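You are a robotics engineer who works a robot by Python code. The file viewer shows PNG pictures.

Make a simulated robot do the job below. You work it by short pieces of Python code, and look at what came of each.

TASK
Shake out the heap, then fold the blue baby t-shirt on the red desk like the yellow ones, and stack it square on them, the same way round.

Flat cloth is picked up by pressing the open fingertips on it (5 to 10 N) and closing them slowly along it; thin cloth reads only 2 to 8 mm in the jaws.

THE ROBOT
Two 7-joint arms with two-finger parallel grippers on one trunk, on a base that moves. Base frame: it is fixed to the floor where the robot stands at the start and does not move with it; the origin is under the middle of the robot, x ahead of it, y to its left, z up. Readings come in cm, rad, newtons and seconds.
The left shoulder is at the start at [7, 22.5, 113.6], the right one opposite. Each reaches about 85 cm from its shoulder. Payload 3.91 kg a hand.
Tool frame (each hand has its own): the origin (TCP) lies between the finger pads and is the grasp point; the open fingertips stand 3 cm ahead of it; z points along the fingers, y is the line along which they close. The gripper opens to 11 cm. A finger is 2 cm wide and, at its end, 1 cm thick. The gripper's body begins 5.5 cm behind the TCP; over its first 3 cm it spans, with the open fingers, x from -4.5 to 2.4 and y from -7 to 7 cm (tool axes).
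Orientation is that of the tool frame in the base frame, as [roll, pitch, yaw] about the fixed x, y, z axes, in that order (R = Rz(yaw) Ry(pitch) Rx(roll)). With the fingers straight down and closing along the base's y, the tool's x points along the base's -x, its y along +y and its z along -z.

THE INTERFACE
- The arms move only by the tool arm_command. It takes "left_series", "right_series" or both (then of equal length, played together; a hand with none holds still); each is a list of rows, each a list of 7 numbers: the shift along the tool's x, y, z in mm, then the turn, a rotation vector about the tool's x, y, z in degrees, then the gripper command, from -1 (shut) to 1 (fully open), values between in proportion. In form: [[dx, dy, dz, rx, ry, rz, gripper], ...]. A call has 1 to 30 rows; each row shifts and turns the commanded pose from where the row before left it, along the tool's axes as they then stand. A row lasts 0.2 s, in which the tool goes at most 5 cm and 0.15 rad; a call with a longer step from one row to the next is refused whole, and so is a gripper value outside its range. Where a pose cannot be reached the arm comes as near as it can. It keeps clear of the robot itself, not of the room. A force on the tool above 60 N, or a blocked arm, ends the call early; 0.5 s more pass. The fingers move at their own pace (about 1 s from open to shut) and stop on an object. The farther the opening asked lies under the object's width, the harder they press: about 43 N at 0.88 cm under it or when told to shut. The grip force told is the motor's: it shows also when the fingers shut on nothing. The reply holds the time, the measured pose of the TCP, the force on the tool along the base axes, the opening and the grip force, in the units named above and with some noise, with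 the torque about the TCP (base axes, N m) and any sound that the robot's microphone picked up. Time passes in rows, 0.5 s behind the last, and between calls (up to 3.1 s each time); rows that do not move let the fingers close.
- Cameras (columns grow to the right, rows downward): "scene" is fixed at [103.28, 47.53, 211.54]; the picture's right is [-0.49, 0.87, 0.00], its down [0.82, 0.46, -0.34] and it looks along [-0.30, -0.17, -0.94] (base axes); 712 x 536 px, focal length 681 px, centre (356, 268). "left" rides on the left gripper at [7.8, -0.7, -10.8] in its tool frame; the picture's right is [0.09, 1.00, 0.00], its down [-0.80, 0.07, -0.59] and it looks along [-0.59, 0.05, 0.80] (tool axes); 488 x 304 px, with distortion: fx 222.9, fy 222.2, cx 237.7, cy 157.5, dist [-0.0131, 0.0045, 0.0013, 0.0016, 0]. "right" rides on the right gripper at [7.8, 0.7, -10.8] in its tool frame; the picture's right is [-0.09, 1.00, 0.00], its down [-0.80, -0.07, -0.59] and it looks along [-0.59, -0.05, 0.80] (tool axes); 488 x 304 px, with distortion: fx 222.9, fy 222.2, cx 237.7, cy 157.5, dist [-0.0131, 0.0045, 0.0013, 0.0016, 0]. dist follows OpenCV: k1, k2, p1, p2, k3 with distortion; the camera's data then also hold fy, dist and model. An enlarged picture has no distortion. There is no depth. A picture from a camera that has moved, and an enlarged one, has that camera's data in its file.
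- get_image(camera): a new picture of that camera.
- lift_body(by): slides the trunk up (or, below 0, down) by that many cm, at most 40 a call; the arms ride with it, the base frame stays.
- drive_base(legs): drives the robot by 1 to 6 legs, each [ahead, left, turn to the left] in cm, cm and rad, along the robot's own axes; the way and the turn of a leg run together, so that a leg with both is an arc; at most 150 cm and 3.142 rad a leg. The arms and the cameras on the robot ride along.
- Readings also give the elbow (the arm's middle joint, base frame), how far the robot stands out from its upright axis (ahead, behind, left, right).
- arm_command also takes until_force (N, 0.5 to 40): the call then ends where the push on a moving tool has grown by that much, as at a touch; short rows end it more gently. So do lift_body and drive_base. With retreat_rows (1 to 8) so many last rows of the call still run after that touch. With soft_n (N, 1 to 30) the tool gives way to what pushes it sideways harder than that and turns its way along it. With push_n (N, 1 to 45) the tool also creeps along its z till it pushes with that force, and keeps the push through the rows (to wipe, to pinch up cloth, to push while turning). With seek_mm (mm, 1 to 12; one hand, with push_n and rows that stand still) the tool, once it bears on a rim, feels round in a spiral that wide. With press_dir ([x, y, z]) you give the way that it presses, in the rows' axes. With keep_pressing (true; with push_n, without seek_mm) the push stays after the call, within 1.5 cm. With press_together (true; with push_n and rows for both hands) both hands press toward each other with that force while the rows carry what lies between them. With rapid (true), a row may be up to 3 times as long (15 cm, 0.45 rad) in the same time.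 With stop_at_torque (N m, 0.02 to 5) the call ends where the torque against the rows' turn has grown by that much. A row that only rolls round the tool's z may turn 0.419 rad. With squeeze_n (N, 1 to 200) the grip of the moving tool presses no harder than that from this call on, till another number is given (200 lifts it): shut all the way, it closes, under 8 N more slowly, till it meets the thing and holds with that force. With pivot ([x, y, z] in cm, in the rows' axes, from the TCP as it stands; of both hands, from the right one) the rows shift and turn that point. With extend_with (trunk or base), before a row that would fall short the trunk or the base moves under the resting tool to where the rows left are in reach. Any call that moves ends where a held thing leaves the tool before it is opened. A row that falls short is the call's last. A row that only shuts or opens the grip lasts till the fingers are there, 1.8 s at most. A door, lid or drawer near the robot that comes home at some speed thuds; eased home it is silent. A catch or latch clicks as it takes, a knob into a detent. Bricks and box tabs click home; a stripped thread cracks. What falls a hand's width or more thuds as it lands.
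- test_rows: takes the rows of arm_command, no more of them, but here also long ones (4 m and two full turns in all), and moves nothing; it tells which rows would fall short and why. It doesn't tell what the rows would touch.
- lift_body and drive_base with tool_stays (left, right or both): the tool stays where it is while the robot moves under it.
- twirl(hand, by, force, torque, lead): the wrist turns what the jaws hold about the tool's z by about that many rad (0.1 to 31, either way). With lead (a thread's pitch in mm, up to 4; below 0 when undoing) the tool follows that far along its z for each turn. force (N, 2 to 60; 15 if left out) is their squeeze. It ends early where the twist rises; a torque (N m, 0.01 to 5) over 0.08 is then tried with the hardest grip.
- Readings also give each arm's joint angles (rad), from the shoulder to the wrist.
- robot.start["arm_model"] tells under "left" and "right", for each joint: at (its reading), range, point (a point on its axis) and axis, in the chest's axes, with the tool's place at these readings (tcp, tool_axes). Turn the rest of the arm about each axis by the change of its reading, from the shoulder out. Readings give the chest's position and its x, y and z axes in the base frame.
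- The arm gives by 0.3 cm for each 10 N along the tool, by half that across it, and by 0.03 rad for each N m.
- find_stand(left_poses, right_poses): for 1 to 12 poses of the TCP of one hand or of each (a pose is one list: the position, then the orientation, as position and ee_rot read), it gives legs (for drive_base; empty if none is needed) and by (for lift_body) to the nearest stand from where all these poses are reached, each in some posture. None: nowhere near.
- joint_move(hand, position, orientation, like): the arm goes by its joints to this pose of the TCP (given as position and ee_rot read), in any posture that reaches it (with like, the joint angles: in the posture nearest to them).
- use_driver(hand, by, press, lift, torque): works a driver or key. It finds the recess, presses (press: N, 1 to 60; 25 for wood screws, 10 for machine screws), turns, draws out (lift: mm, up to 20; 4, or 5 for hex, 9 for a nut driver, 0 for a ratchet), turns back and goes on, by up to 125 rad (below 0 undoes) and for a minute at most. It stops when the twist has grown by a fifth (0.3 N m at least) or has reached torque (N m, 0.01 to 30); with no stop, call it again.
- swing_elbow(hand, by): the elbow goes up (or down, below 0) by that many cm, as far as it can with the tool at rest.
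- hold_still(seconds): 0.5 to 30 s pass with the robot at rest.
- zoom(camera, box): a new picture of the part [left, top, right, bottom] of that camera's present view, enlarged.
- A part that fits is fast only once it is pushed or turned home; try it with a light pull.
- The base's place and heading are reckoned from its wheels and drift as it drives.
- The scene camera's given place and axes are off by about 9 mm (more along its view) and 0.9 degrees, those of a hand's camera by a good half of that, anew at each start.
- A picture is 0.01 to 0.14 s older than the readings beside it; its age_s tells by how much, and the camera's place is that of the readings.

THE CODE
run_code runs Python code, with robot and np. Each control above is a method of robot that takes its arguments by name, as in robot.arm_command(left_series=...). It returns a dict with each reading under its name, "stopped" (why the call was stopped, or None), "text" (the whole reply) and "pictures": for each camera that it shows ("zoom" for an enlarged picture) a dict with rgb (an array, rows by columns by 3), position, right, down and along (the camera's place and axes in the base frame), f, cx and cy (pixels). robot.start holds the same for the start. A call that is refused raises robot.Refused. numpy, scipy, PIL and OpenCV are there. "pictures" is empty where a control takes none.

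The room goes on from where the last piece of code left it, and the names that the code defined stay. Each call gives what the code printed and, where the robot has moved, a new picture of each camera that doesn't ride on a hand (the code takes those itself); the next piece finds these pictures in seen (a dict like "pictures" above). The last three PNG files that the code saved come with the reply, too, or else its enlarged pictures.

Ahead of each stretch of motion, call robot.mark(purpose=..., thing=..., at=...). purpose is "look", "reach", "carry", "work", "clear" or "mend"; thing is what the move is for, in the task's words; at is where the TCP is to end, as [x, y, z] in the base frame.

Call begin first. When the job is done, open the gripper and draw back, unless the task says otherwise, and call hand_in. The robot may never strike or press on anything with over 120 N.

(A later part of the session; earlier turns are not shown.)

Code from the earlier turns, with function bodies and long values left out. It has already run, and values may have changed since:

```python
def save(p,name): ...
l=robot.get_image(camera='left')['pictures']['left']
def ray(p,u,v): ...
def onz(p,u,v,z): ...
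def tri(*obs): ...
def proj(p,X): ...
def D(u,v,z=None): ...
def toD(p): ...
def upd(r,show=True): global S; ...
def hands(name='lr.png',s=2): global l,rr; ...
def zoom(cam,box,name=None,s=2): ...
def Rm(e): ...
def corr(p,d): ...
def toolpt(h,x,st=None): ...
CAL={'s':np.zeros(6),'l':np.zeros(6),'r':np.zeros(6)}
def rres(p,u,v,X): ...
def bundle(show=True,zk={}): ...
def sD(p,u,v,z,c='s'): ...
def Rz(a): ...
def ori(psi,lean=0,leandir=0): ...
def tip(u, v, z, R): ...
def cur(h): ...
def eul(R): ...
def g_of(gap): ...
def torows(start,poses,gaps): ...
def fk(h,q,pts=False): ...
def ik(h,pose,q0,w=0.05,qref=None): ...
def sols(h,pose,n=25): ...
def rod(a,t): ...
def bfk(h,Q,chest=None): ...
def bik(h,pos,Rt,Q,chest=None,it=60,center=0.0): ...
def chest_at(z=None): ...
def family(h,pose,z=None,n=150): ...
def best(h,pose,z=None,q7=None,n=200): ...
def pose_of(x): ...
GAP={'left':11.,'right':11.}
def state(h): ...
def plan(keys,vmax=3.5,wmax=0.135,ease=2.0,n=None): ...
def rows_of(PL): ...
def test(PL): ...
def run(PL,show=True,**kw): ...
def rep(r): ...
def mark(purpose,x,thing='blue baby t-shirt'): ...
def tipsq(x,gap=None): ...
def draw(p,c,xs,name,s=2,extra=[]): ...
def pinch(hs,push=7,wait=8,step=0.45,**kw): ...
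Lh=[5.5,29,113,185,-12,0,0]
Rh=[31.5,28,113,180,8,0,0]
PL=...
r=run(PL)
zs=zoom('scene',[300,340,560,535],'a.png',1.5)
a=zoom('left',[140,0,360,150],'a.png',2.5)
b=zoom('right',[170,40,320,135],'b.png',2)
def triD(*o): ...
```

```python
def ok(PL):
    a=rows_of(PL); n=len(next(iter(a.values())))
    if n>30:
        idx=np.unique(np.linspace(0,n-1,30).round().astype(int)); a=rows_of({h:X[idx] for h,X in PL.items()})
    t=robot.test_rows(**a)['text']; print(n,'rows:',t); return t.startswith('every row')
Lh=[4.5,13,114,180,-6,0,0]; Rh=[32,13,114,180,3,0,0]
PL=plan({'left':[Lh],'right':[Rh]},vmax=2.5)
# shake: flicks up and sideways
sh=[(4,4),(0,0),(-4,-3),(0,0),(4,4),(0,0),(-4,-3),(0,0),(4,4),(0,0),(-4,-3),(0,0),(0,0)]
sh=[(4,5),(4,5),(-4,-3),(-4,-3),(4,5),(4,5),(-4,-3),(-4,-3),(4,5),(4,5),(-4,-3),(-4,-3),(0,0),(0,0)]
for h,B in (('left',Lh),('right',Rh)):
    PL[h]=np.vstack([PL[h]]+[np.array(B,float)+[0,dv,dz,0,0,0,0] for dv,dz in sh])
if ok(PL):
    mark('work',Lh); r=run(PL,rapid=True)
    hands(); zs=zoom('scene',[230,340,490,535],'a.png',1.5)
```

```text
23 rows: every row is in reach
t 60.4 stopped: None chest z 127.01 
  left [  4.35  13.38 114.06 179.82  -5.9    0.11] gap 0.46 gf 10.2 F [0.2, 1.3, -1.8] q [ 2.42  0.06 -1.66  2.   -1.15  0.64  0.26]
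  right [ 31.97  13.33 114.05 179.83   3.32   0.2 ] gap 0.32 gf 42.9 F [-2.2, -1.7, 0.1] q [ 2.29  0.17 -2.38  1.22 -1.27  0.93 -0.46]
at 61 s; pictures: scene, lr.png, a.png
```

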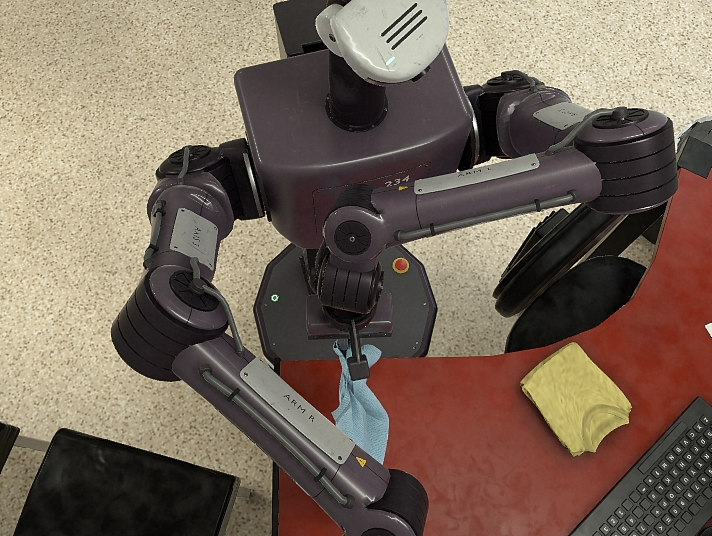

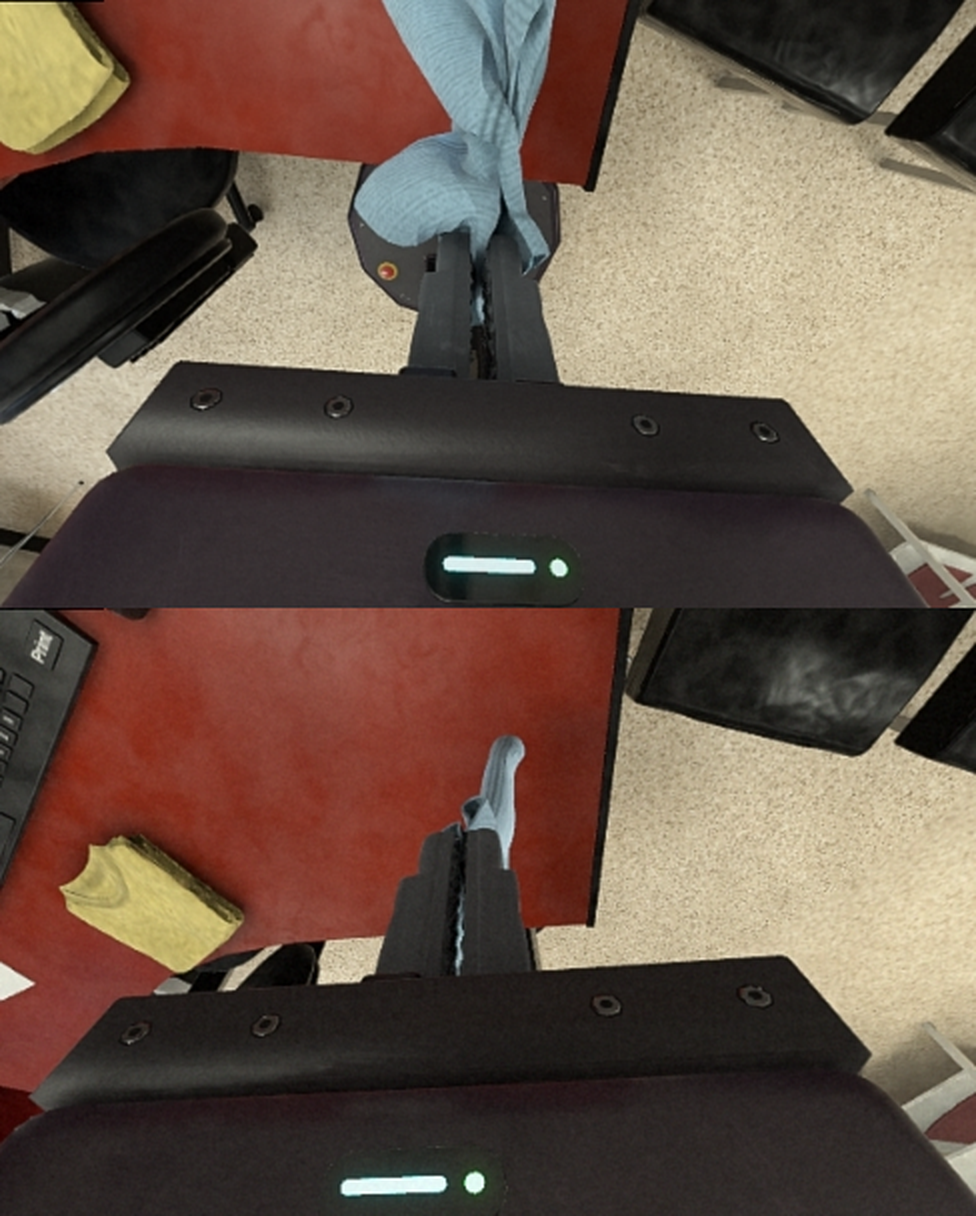

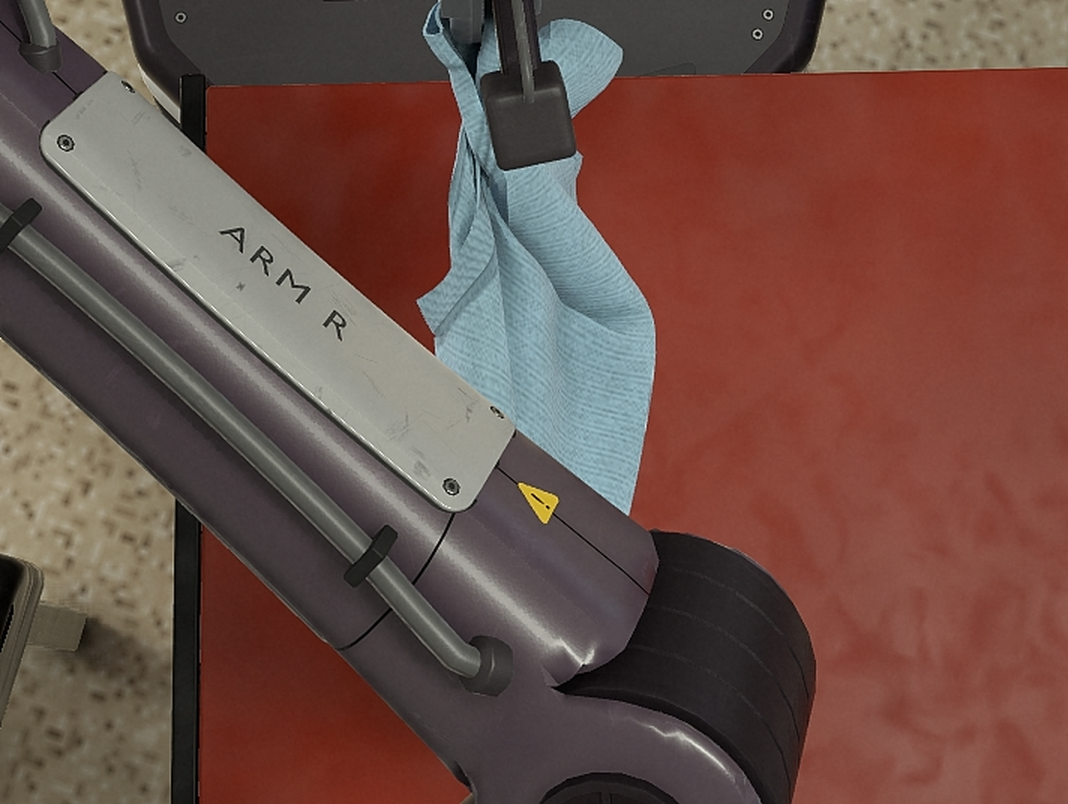

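```python
KL=[[4.5,6,107,180,-6,0,0],[4.5,12,97,180,-6,2,0],[4.5,23,87.5,180,-6,6,0],[4.5,33,82.3,180,-6,10,0]]
KR=[[32,6,107,180,3,0,0],[32,12,97,180,0,0,0],[32,23,87.5,180,-3,0,0],[32,33,82.3,180,-6,0,0]]
PL=plan({'left':KL,'right':KR},vmax=2.5,ease=3)
if ok(PL):
    mark('work',KL[-1]); r=run(PL)
    hands(); zs=zoom('scene',[270,340,530,535],'a.png',1.5)
```

```text
23 rows: right hand would fall short: row 21, 22, 23 (row 21: the arm would meet the robot's body; short by 0.8 cm and 0.0 rad; no clear posture reaches the last pose from here; it does with the base 10.0 cm ahead and 0.0 to the left; it does with the tool turned by [0.227, 0.14, 0.035] rad about the base axes; with extend_with the robot looks for a place from which the rows are in reach)
at 64 s; pictures: scene
```

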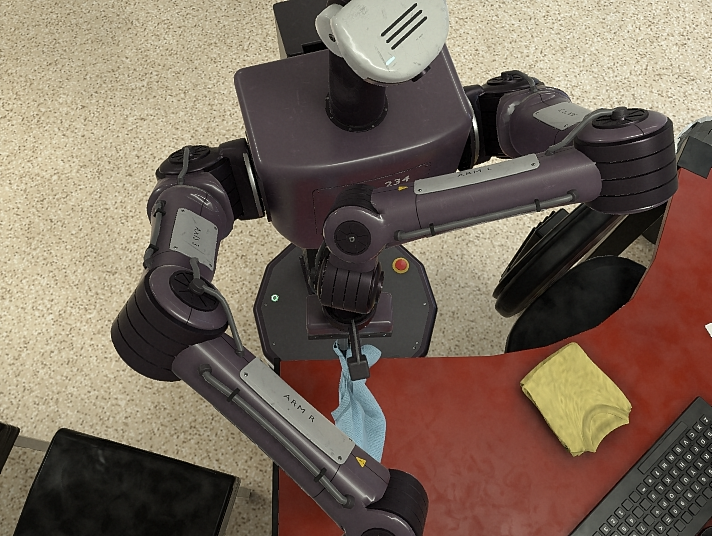

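```python
KL=[[4,6,107,180,-6,0,0],[4,12,97,180,-6,0,0],[4,23,87.5,180,-6,2,0],[4,33,82.3,180,-6,4,0]]
KR=[[31.5,5,107,180,3,0,0],[31.5,11,97,180,0,-3,0],[31.5,22,87.5,180,-3,-9,0],[31.5,31.5,82.3,180,-5,-15,0]]
PL=plan({'left':KL,'right':KR},vmax=2.5,ease=3)
if ok(PL):
    mark('work',KL[-1]); r=run(PL)
    hands(); zs=zoom('scene',[270,340,530,535],'a.png',1.5)
```

```text
23 rows: every row is in reach
t 69.4 stopped: None chest z 127.08 
  left [  4.2   32.62  82.22 179.77  -6.18   4.28] gap 0.46 gf 8.8 F [0.0, 0.7, -2.6] q [ 1.7   0.54 -2.34  2.12 -0.79 -0.32 -0.38]
  right [ 31.7   31.22  82.31 180.16  -5.   -15.36] gap 0.32 gf 42.8 F [-1.6, 0.1, -0.4] q [ 1.49 -0.   -2.14  0.92 -0.76  0.26 -0.25]
at 69 s; pictures: scene, lr.png, a.png
```

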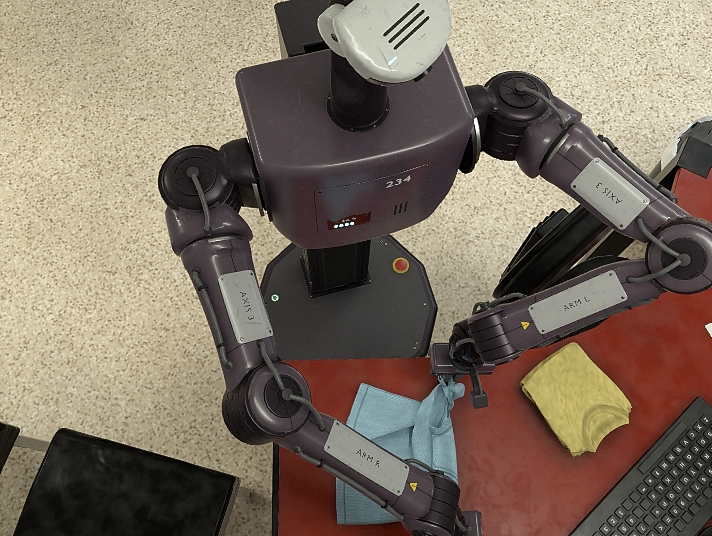

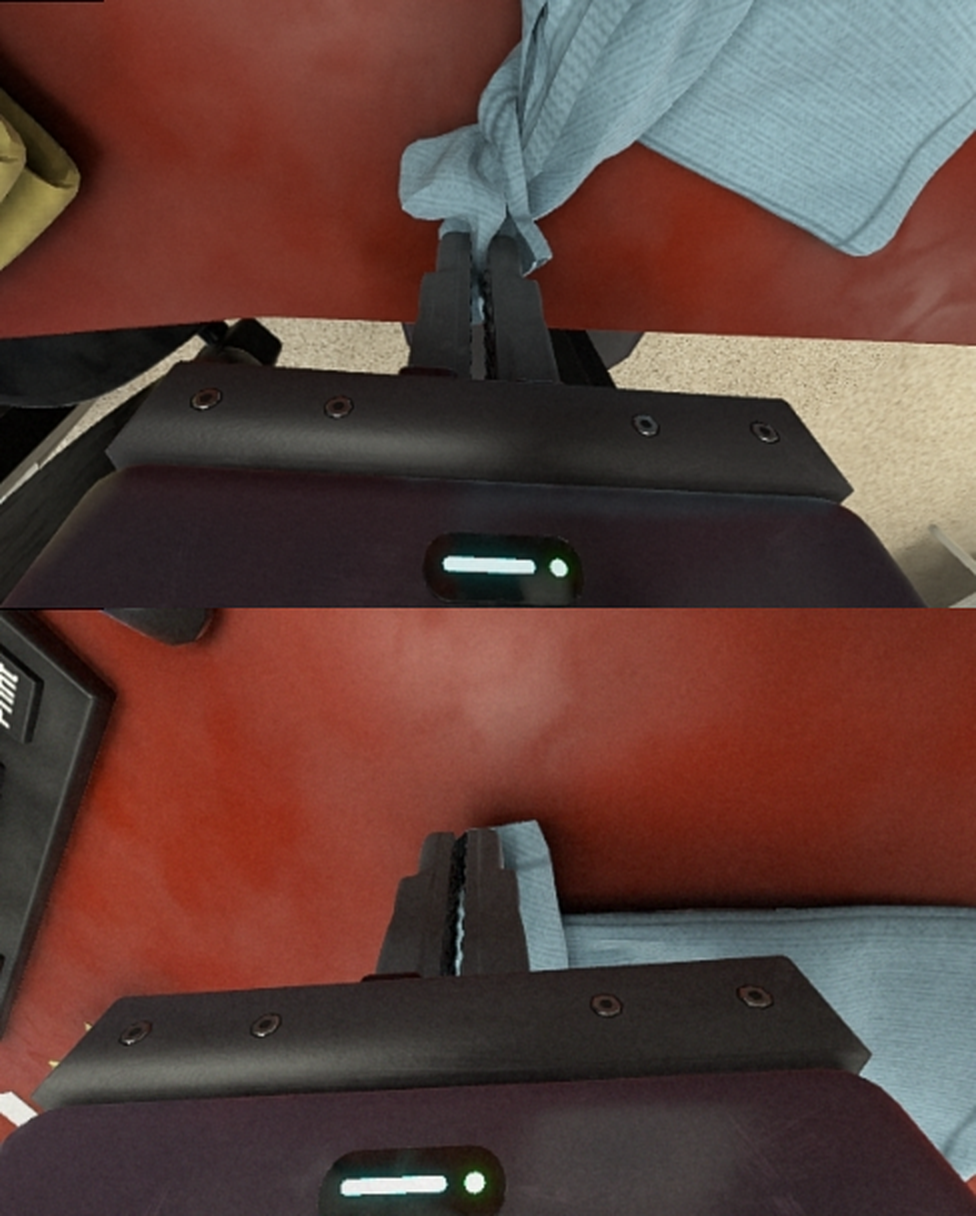

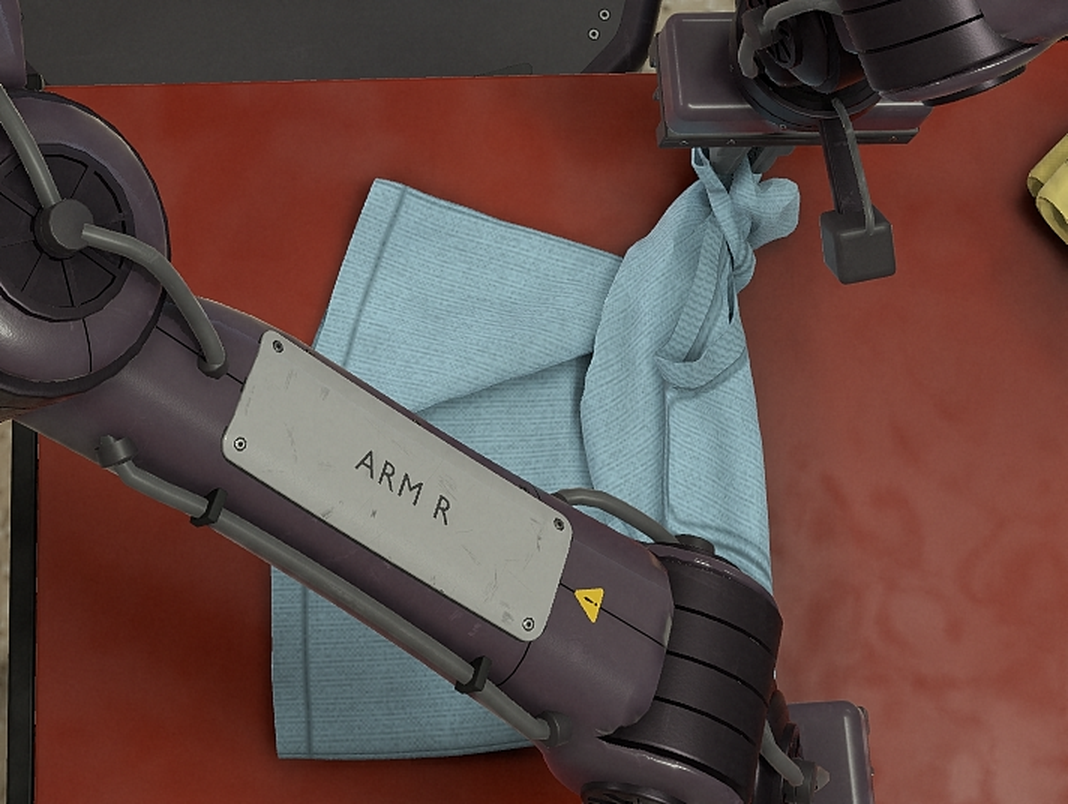

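```python
ZD=80.2
def corner_pinch(c,e_hem,e_side,along=1.7,inset=0.4,gap=3.7):
    c=np.array(c[:2]); a=np.array(e_hem[:2])-c; a/=np.linalg.norm(a); b=np.array(e_side[:2])-c; b-=a*(a@b); b/=np.linalg.norm(b)
    return c+a*along+b*(inset+gap/2), np.degrees(np.arctan2(a[1],a[0]))
f=lambda u,v: sD(zs,u/1.5,v/1.5,80.6)
pn,an=corner_pinch(f(375,180),f(320,335),f(620,260)); pf,af=corner_pinch(f(277,757),f(272,570),f(530,748))
print(f(375,180),f(277,757),pn,an,pf,af)
Lg=[*pn,81.3,(an+180)%360,0,0,3.7]; Rg=[*pf,81.3,af%360,0,0,3.7]
draw(zs,'s',[Lg,Rg],'b.png',1.5)
sl,sr=state('left'),state('right')
def st(x,**kw):
    x=np.array(x,float).copy()
    for k_,v in kw.items():
        i={'u':0,'v':1,'z':2,'psi':3,'lu':4,'lv':5,'gap':6}[k_.lstrip('d')]
        x[i]=x[i]+v if k_[0]=='d' else v
    return x
def release(hs,gap=3.7,n=2):
    return {h:np.array([st(state(h),gap=gap)]*n) for h in hs}
def cat(A,B): return {h:np.vstack([A[h],B[h]]) for h in A}
rel=release(['left','right']); GAP.update(left=3.7,right=3.7)
PL=cat(rel,plan({'left':[st(sl,z=88,dv=-1,gap=3.7),st(Lg,z=91,dv=7),st(Lg,z=85)],'right':[st(sr,z=88,dv=-1.5,gap=3.7),st(Rg,z=91,dv=8,lv=-5),st(Rg,z=85)]},vmax=2.5))
if ok(PL):
    mark('reach',st(Lg,z=85)); r=run(PL)
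    hands(); zs2=zoom('scene',[270,340,530,535],'a.png',1.5)
```

```text
[ 4.49 15.91 80.6 ] [29.54 10.43 80.6 ] [ 6.91 17.35] -22.21752864940482 [27.86 12.69] 179.59165949815036
15 rows: every row is in reach
t 74.1 stopped: None chest z 126.99 
  left [  7.02  17.41  84.96 158.     0.18  -0.17] gap 3.67 gf 0.1 F [-0.9, 1.9, -2.8] q [ 1.63 -0.   -2.05  1.78 -1.09 -0.04 -0.42]
  right [ 27.75  12.77  85.12 179.37   0.11  -0.09] gap 3.72 gf 0.0 F [-0.5, 0.0, 0.3] q [ 1.7   0.36 -2.22  1.42 -0.99  0.2  -0.25]
at 74 s; pictures: scene, b.png, lr.png, a.png
```

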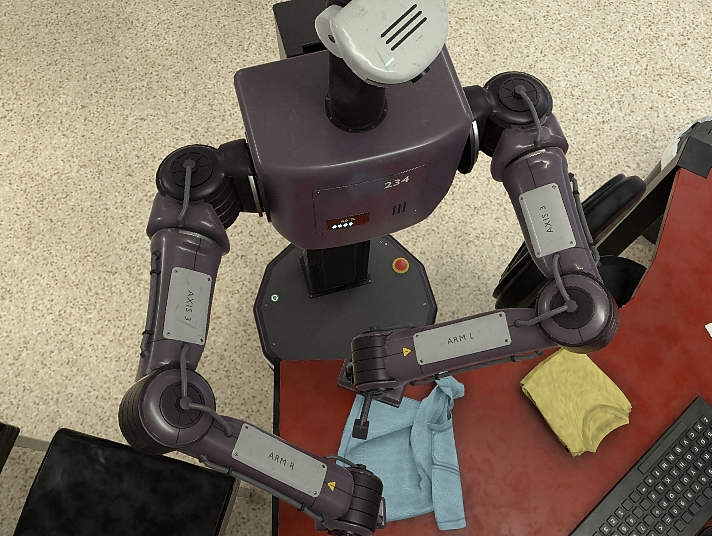

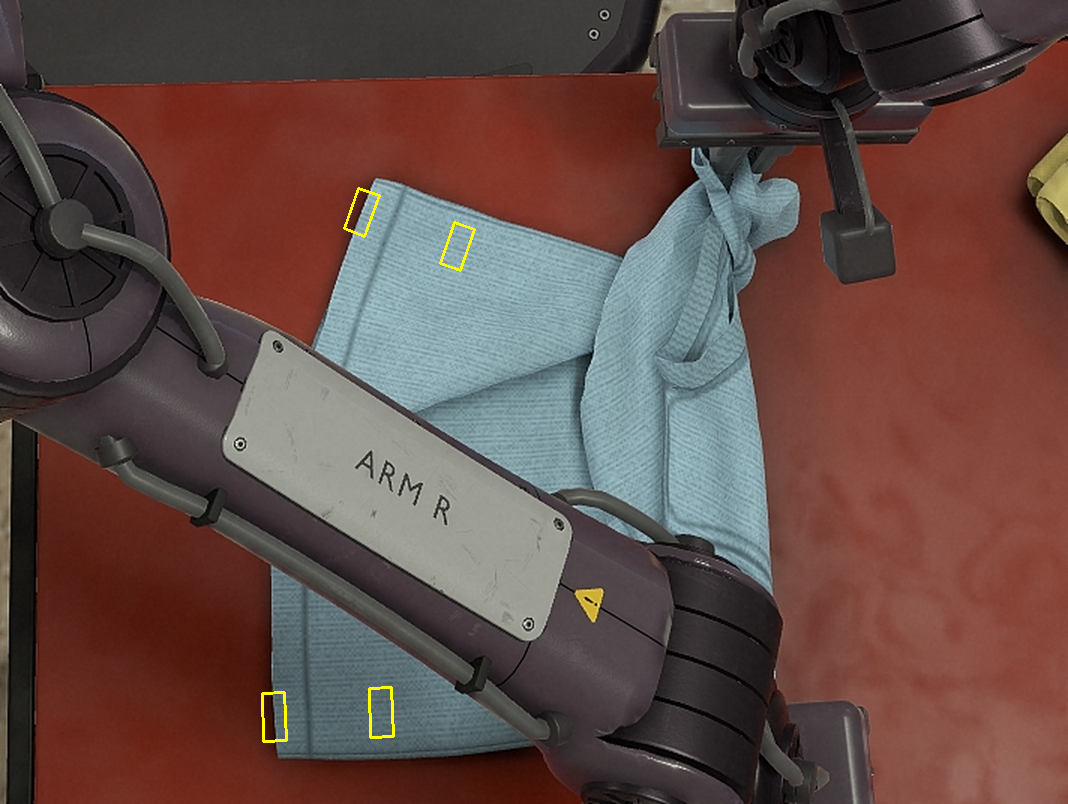

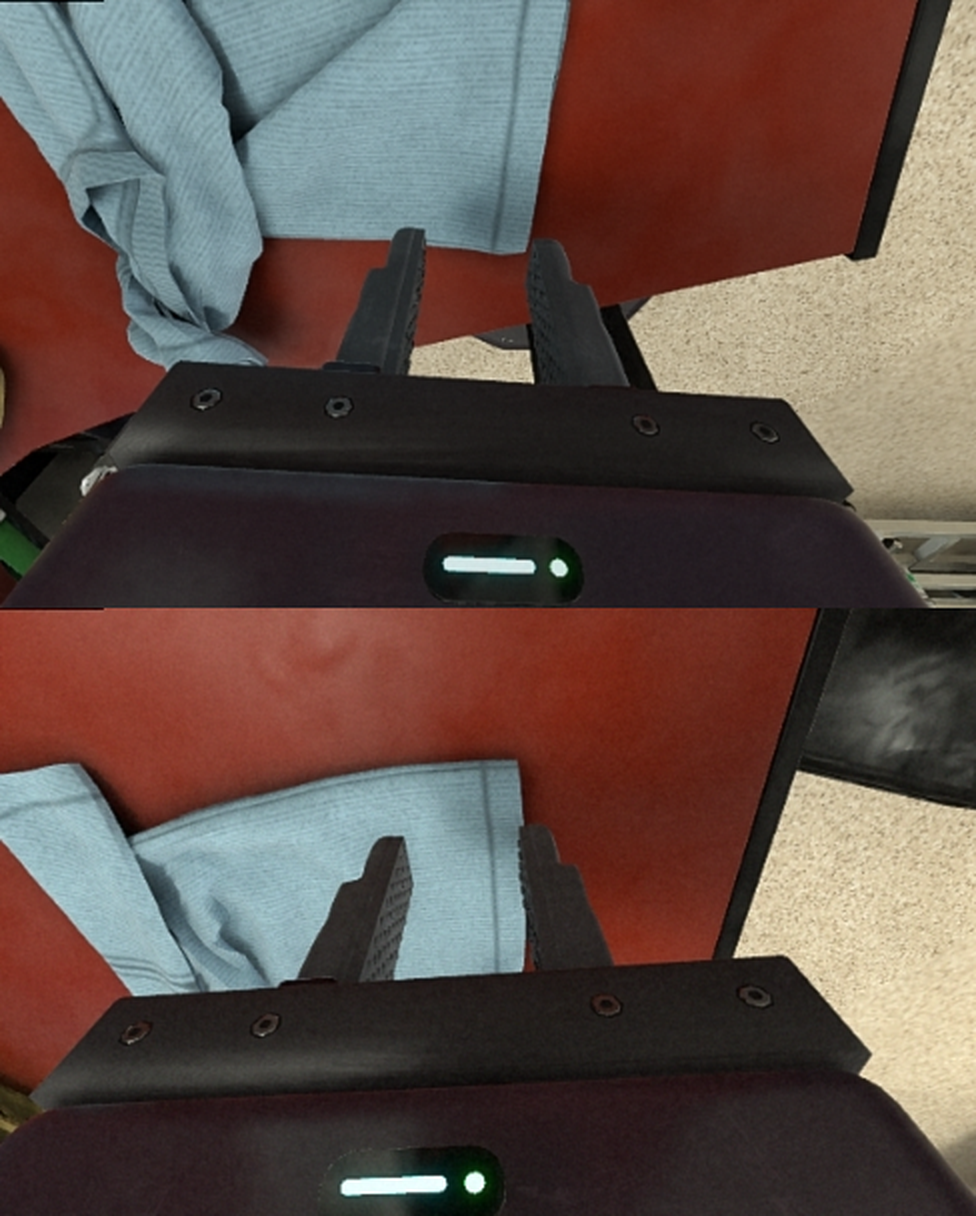

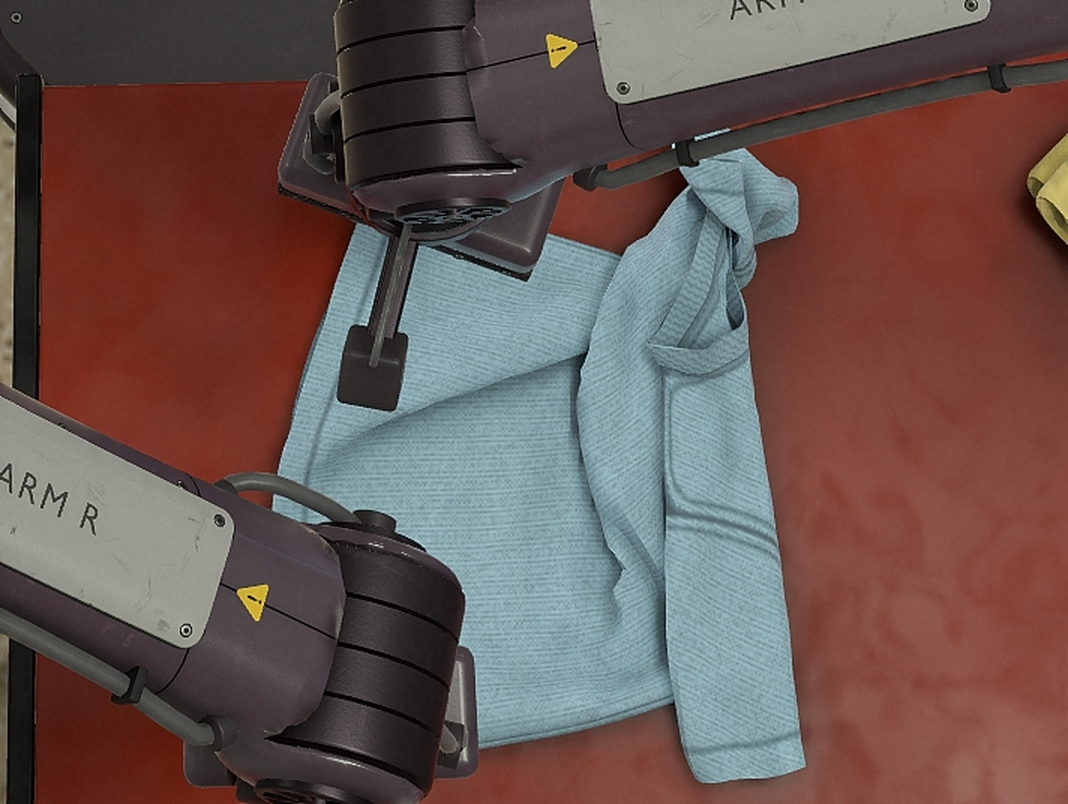

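```python
print(sD(l,526/2,252/2,80.6,'l'),sD(rr,517/2,152/2,80.6,'r'))
Lg=st(Lg,z=81.0); Rg=st(Rg,z=81.0)
draw(l,'l',[st(Lg,z=80.5)],'a.png'); draw(rr,'r',[st(Rg,z=80.5)],'b.png')
```

```text
[ 4.27 15.82 80.6 ] [29.59 10.59 80.6 ]
at 74 s; pictures: a.png, b.png
```

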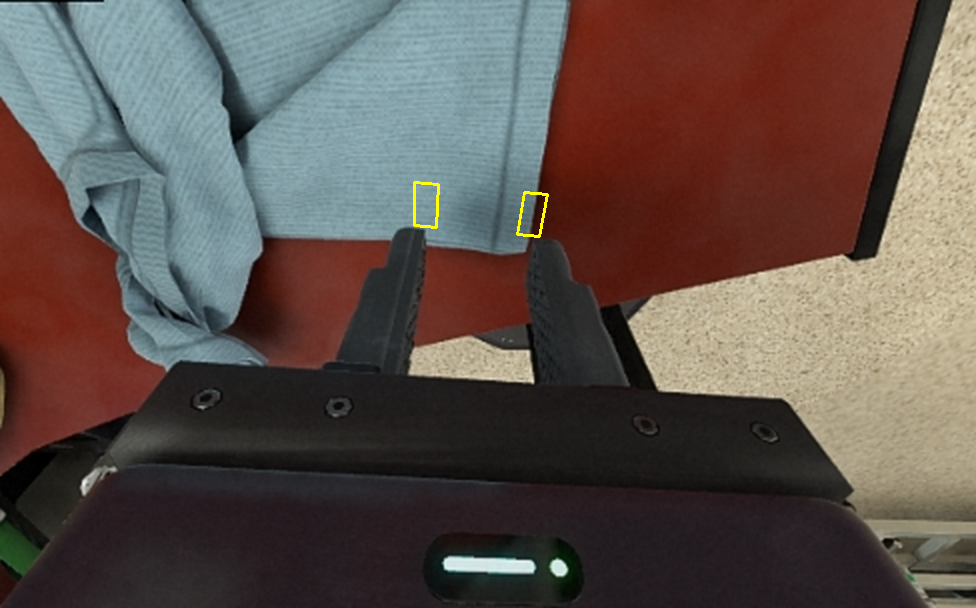

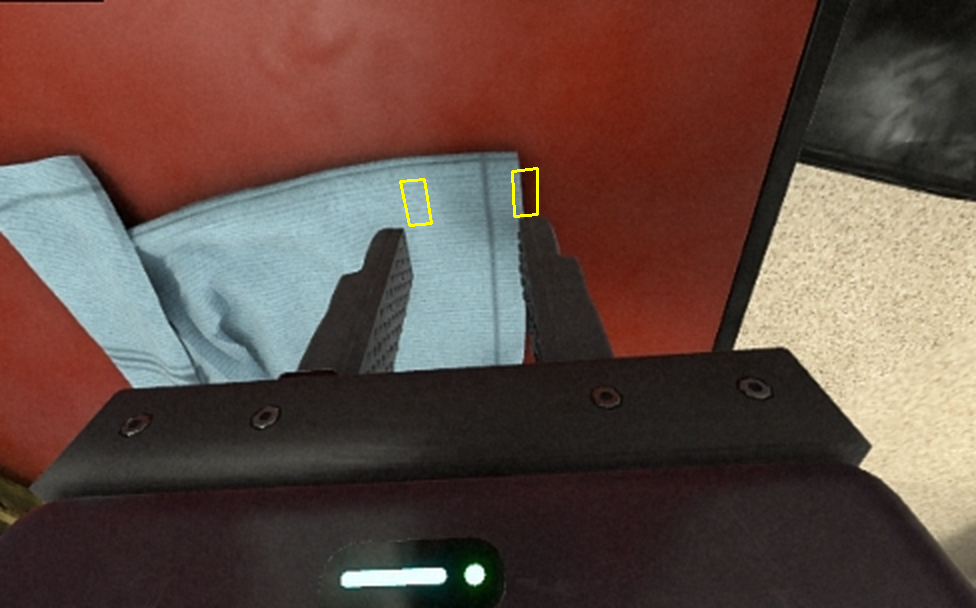

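```python
def pinch(hs,push=7,wait=4,step=0.8,**kw):
    g0=max(GAP[h] for h in hs); n=int(np.ceil((g0-1.3)/step))
    A={}
    for h in hs:
        gs=[GAP[h]]*wait+list(np.linspace(GAP[h],1.3,n+1)[1:])+[0]*2
        A[h+'_series']=[[0,0,0,0,0,0,g_of(g)] for g in gs]; GAP[h]=0.
    r=robot.arm_command(push_n=push,**A,**kw); upd(r,False); rep(r); return r
Lg=st(Lg,z=80.8,dv=0.1); Rg=st(Rg,z=80.8,dv=0.25)
mark('reach',Lg)
r=run(plan({'left':[Lg],'right':[Rg]},vmax=1.5))
r=pinch(['left','right'])
hands()
```

```text
t 75.6 stopped: None chest z 126.99 
  left [  6.86  17.48  80.84 158.     0.18  -0.17] gap 3.67 gf 0.1 F [-1.3, 0.9, -1.8] q [ 1.55 -0.03 -2.12  1.7  -1.03 -0.09 -0.46]
  right [ 27.86  12.92  80.72 179.83  -0.11   0.38] gap 3.72 gf 0.1 F [-0.7, -0.5, 0.3] q [ 1.6   0.31 -2.24  1.32 -0.94  0.17 -0.28]
t 84.3 stopped: None chest z 127.0 
  left [  6.87  17.29  80.22 157.6    0.12   0.3 ] gap 0.5 gf 5.8 F [-0.2, 0.6, 9.9] q [ 1.53 -0.03 -2.13  1.69 -1.02 -0.1  -0.49]
  right [ 27.83  13.01  80.26 179.6   -0.29   0.09] gap 0.44 gf 4.4 F [-1.4, -0.5, 5.8] q [ 1.59  0.3  -2.24  1.31 -0.93  0.17 -0.28]
at 84 s; pictures: scene, lr.png
```

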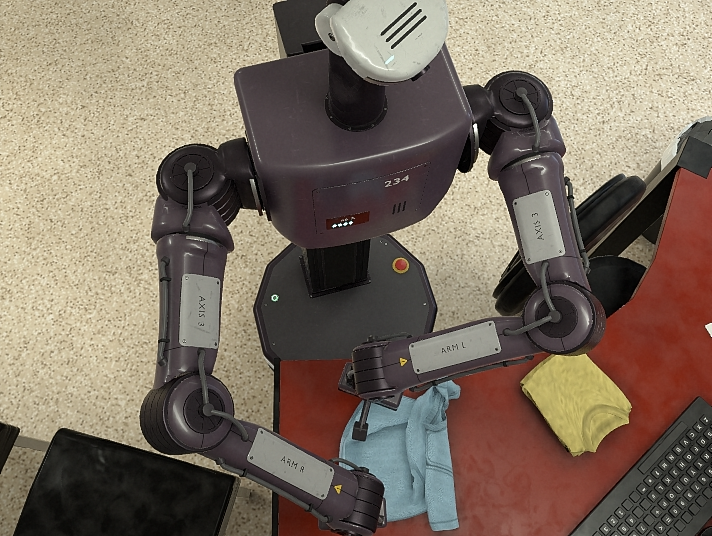

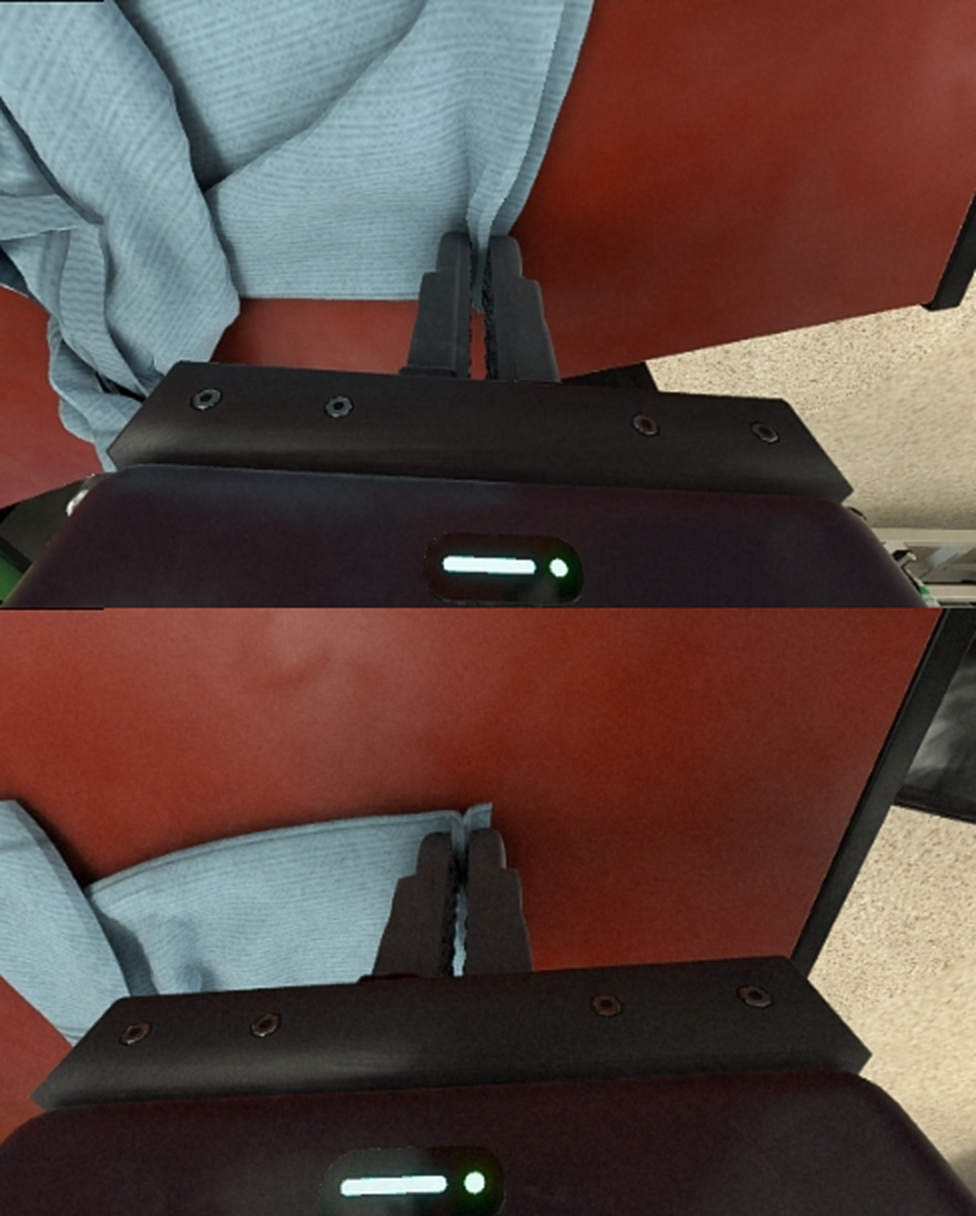

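```python
Lh=[7.5,20,117,180,0,0,0]; Rh=[30.2,20,117,180,0,-4,0]
PL=plan({'left':[[7,17.8,86,163,0,0,0],Lh],'right':[[28.5,14.5,86,180,0,0,0],Rh]},vmax=3,ease=2)
sh=[(4,4),(4,4),(-4,-3),(-4,-3),(4,4),(4,4),(-4,-3),(-4,-3),(4,4),(4,4),(-4,-3),(-4,-3),(0,0),(0,0)]
for h,B in (('left',Lh),('right',Rh)):
    PL[h]=np.vstack([PL[h]]+[np.array(B,float)+[0,dv,dz,0,0,0,0] for dv,dz in sh])
if ok(PL):
    mark('work',Lh); r=run(PL,rapid=True)
    hands(); zs=zoom('scene',[270,340,530,535],'a.png',1.5)
```

```text
29 rows: every row is in reach
t 91.8 stopped: None chest z 126.97 
  left [  7.32  20.22 116.63 180.11   0.    -0.38] gap 0.32 gf 43.0 F [0.2, 1.2, -1.4] q [ 2.48  0.21 -1.81  1.95 -1.19  0.8  -0.01]
  right [ 30.21  20.37 116.73 179.99   0.29  -3.82] gap 0.29 gf 42.7 F [-1.4, -0.7, 1.1] q [ 2.32  0.11 -2.27  1.23 -1.21  0.92 -0.3 ]
at 93 s; pictures: scene, lr.png, a.png
```

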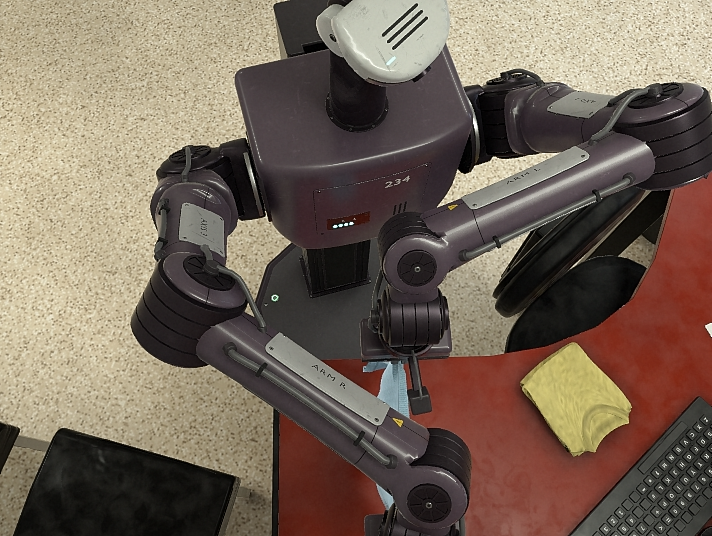

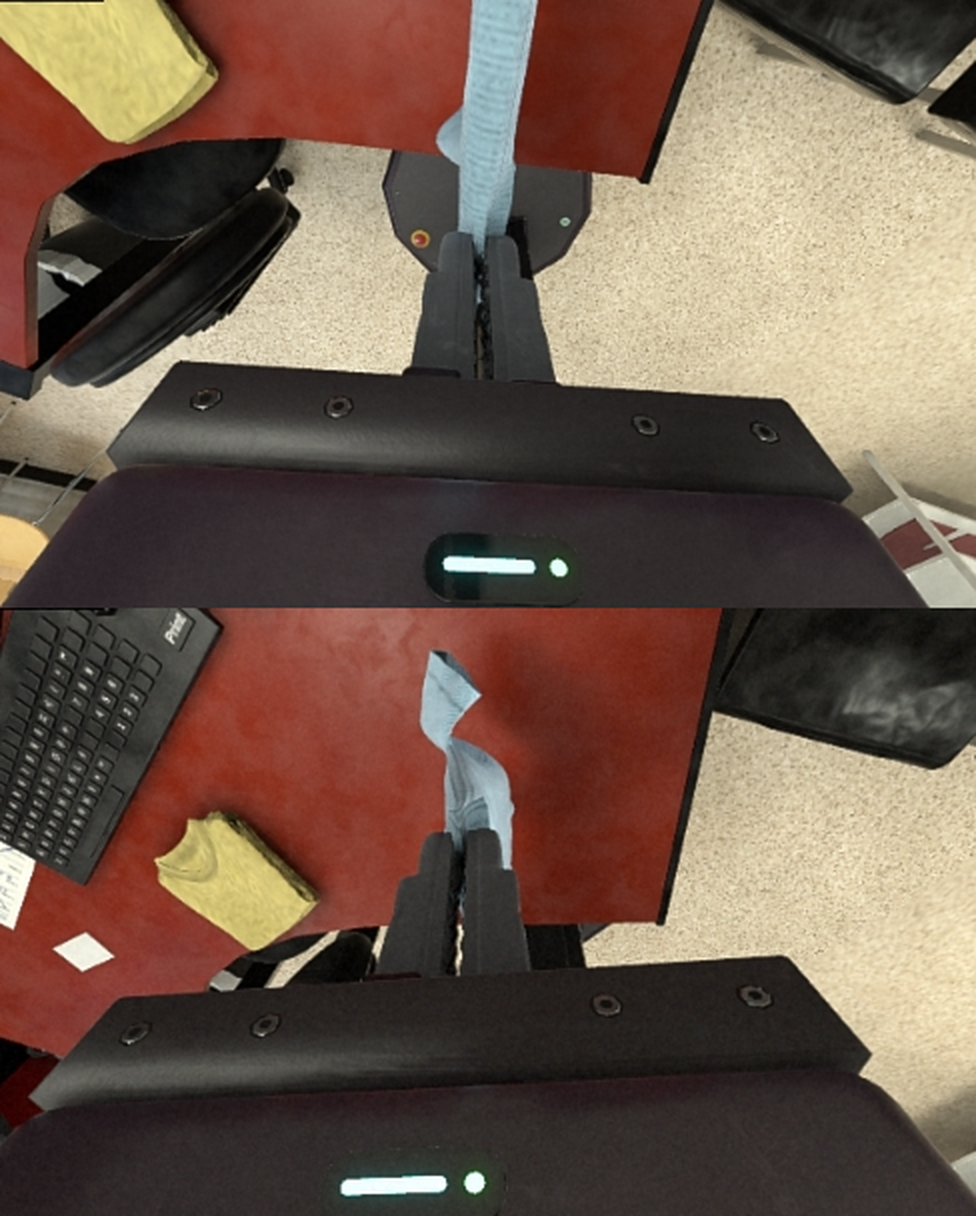

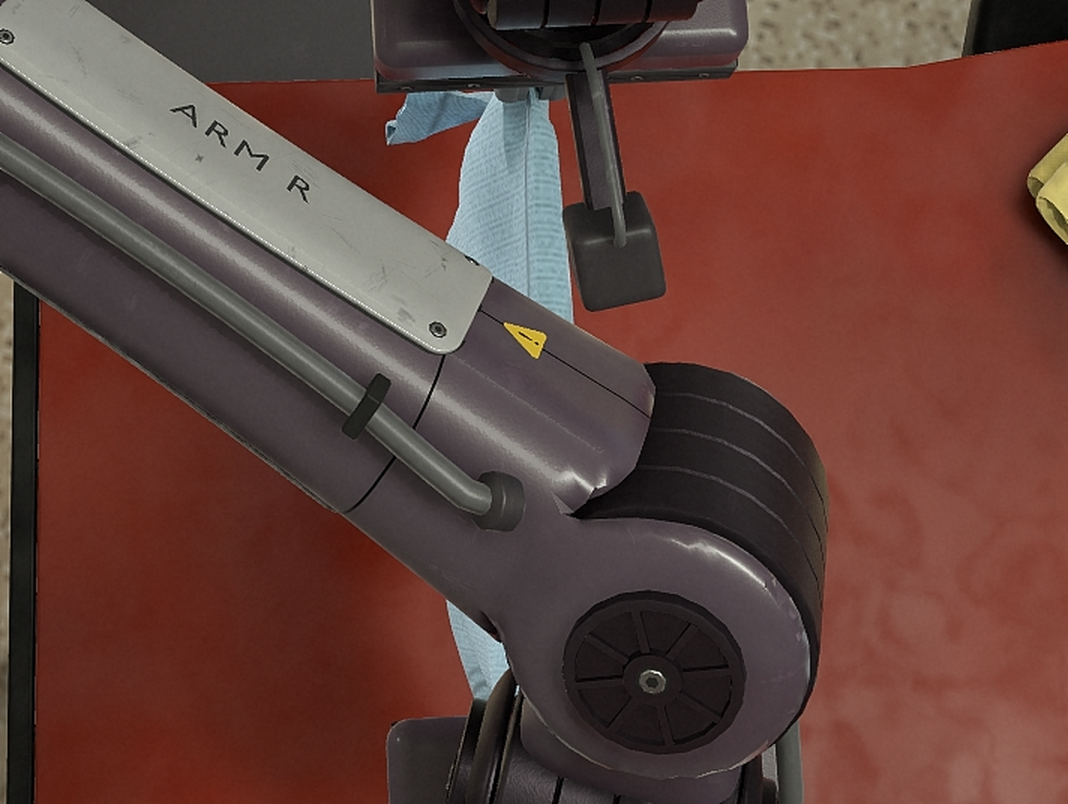

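```python
for z in (84,88,92): print(z,sD(zs,390/1.5,135/1.5,z),sD(rr,432/2,44/2,z,'r'),sD(rr,480/2,86/2,z,'r'),sD(l,440/2,135/2,z,'l'))
KL=[[5.5,35,114,180,0,0,0],[5.5,31,106.5,180,0,0,0],[6.5,21,97,180,0,0,0],[7.8,11,87.5,180,0,0,0],[8.5,4.5,82,180,0,3,0]]
KR=[[28.3,35,114,180,-3,-15,0],[28.3,31,106.5,180,-3,-13,0],[29.3,21,97,180,0,-10,0],[30.6,11,87.5,180,0,-6,0],[31.3,4.5,82,180,0,-4,0]]
PL=plan({'left':KL,'right':KR},vmax=2.5,ease=3); ok(PL)
```

```text
84 [ 3.03 16.61 84.  ] [33.9  25.96 84.  ] [30.11 21.91 84.  ] [ 2.75 23.68 84.  ]
88 [ 3.76 16.49 88.  ] [34.2  25.32 88.  ] [30.74 21.62 88.  ] [ 3.81 23.44 88.  ]
92 [ 4.5  16.37 92.  ] [34.51 24.67 92.  ] [31.37 21.32 92.  ] [ 4.87 23.2  92.  ]
28 rows: every row is in reach
at 95 s; pictures: scene
```

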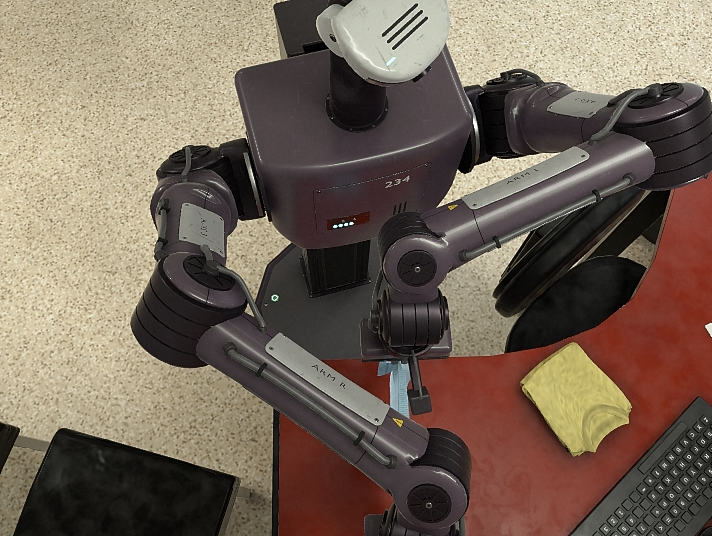

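```python
mark('work',KL[-1]); r=run(PL)
hands(); zs=zoom('scene',[270,340,530,535],'a.png',1.5)
```

```text
t 102.1 stopped: None chest z 127.22 
  left [  8.71   4.25  81.96 179.88  -0.22   2.78] gap 0.32 gf 43.0 F [-0.9, 1.9, -2.9] q [ 1.46 -0.37 -2.03  1.32 -1.09  0.   -0.08]
  right [ 31.56   4.17  81.98 180.23   0.02  -4.27] gap 0.29 gf 43.1 F [-1.0, -0.4, 0.4] q [ 1.6   0.58 -2.2   1.33 -0.92  0.2  -0.54]
at 102 s; pictures: scene, lr.png, a.png
```

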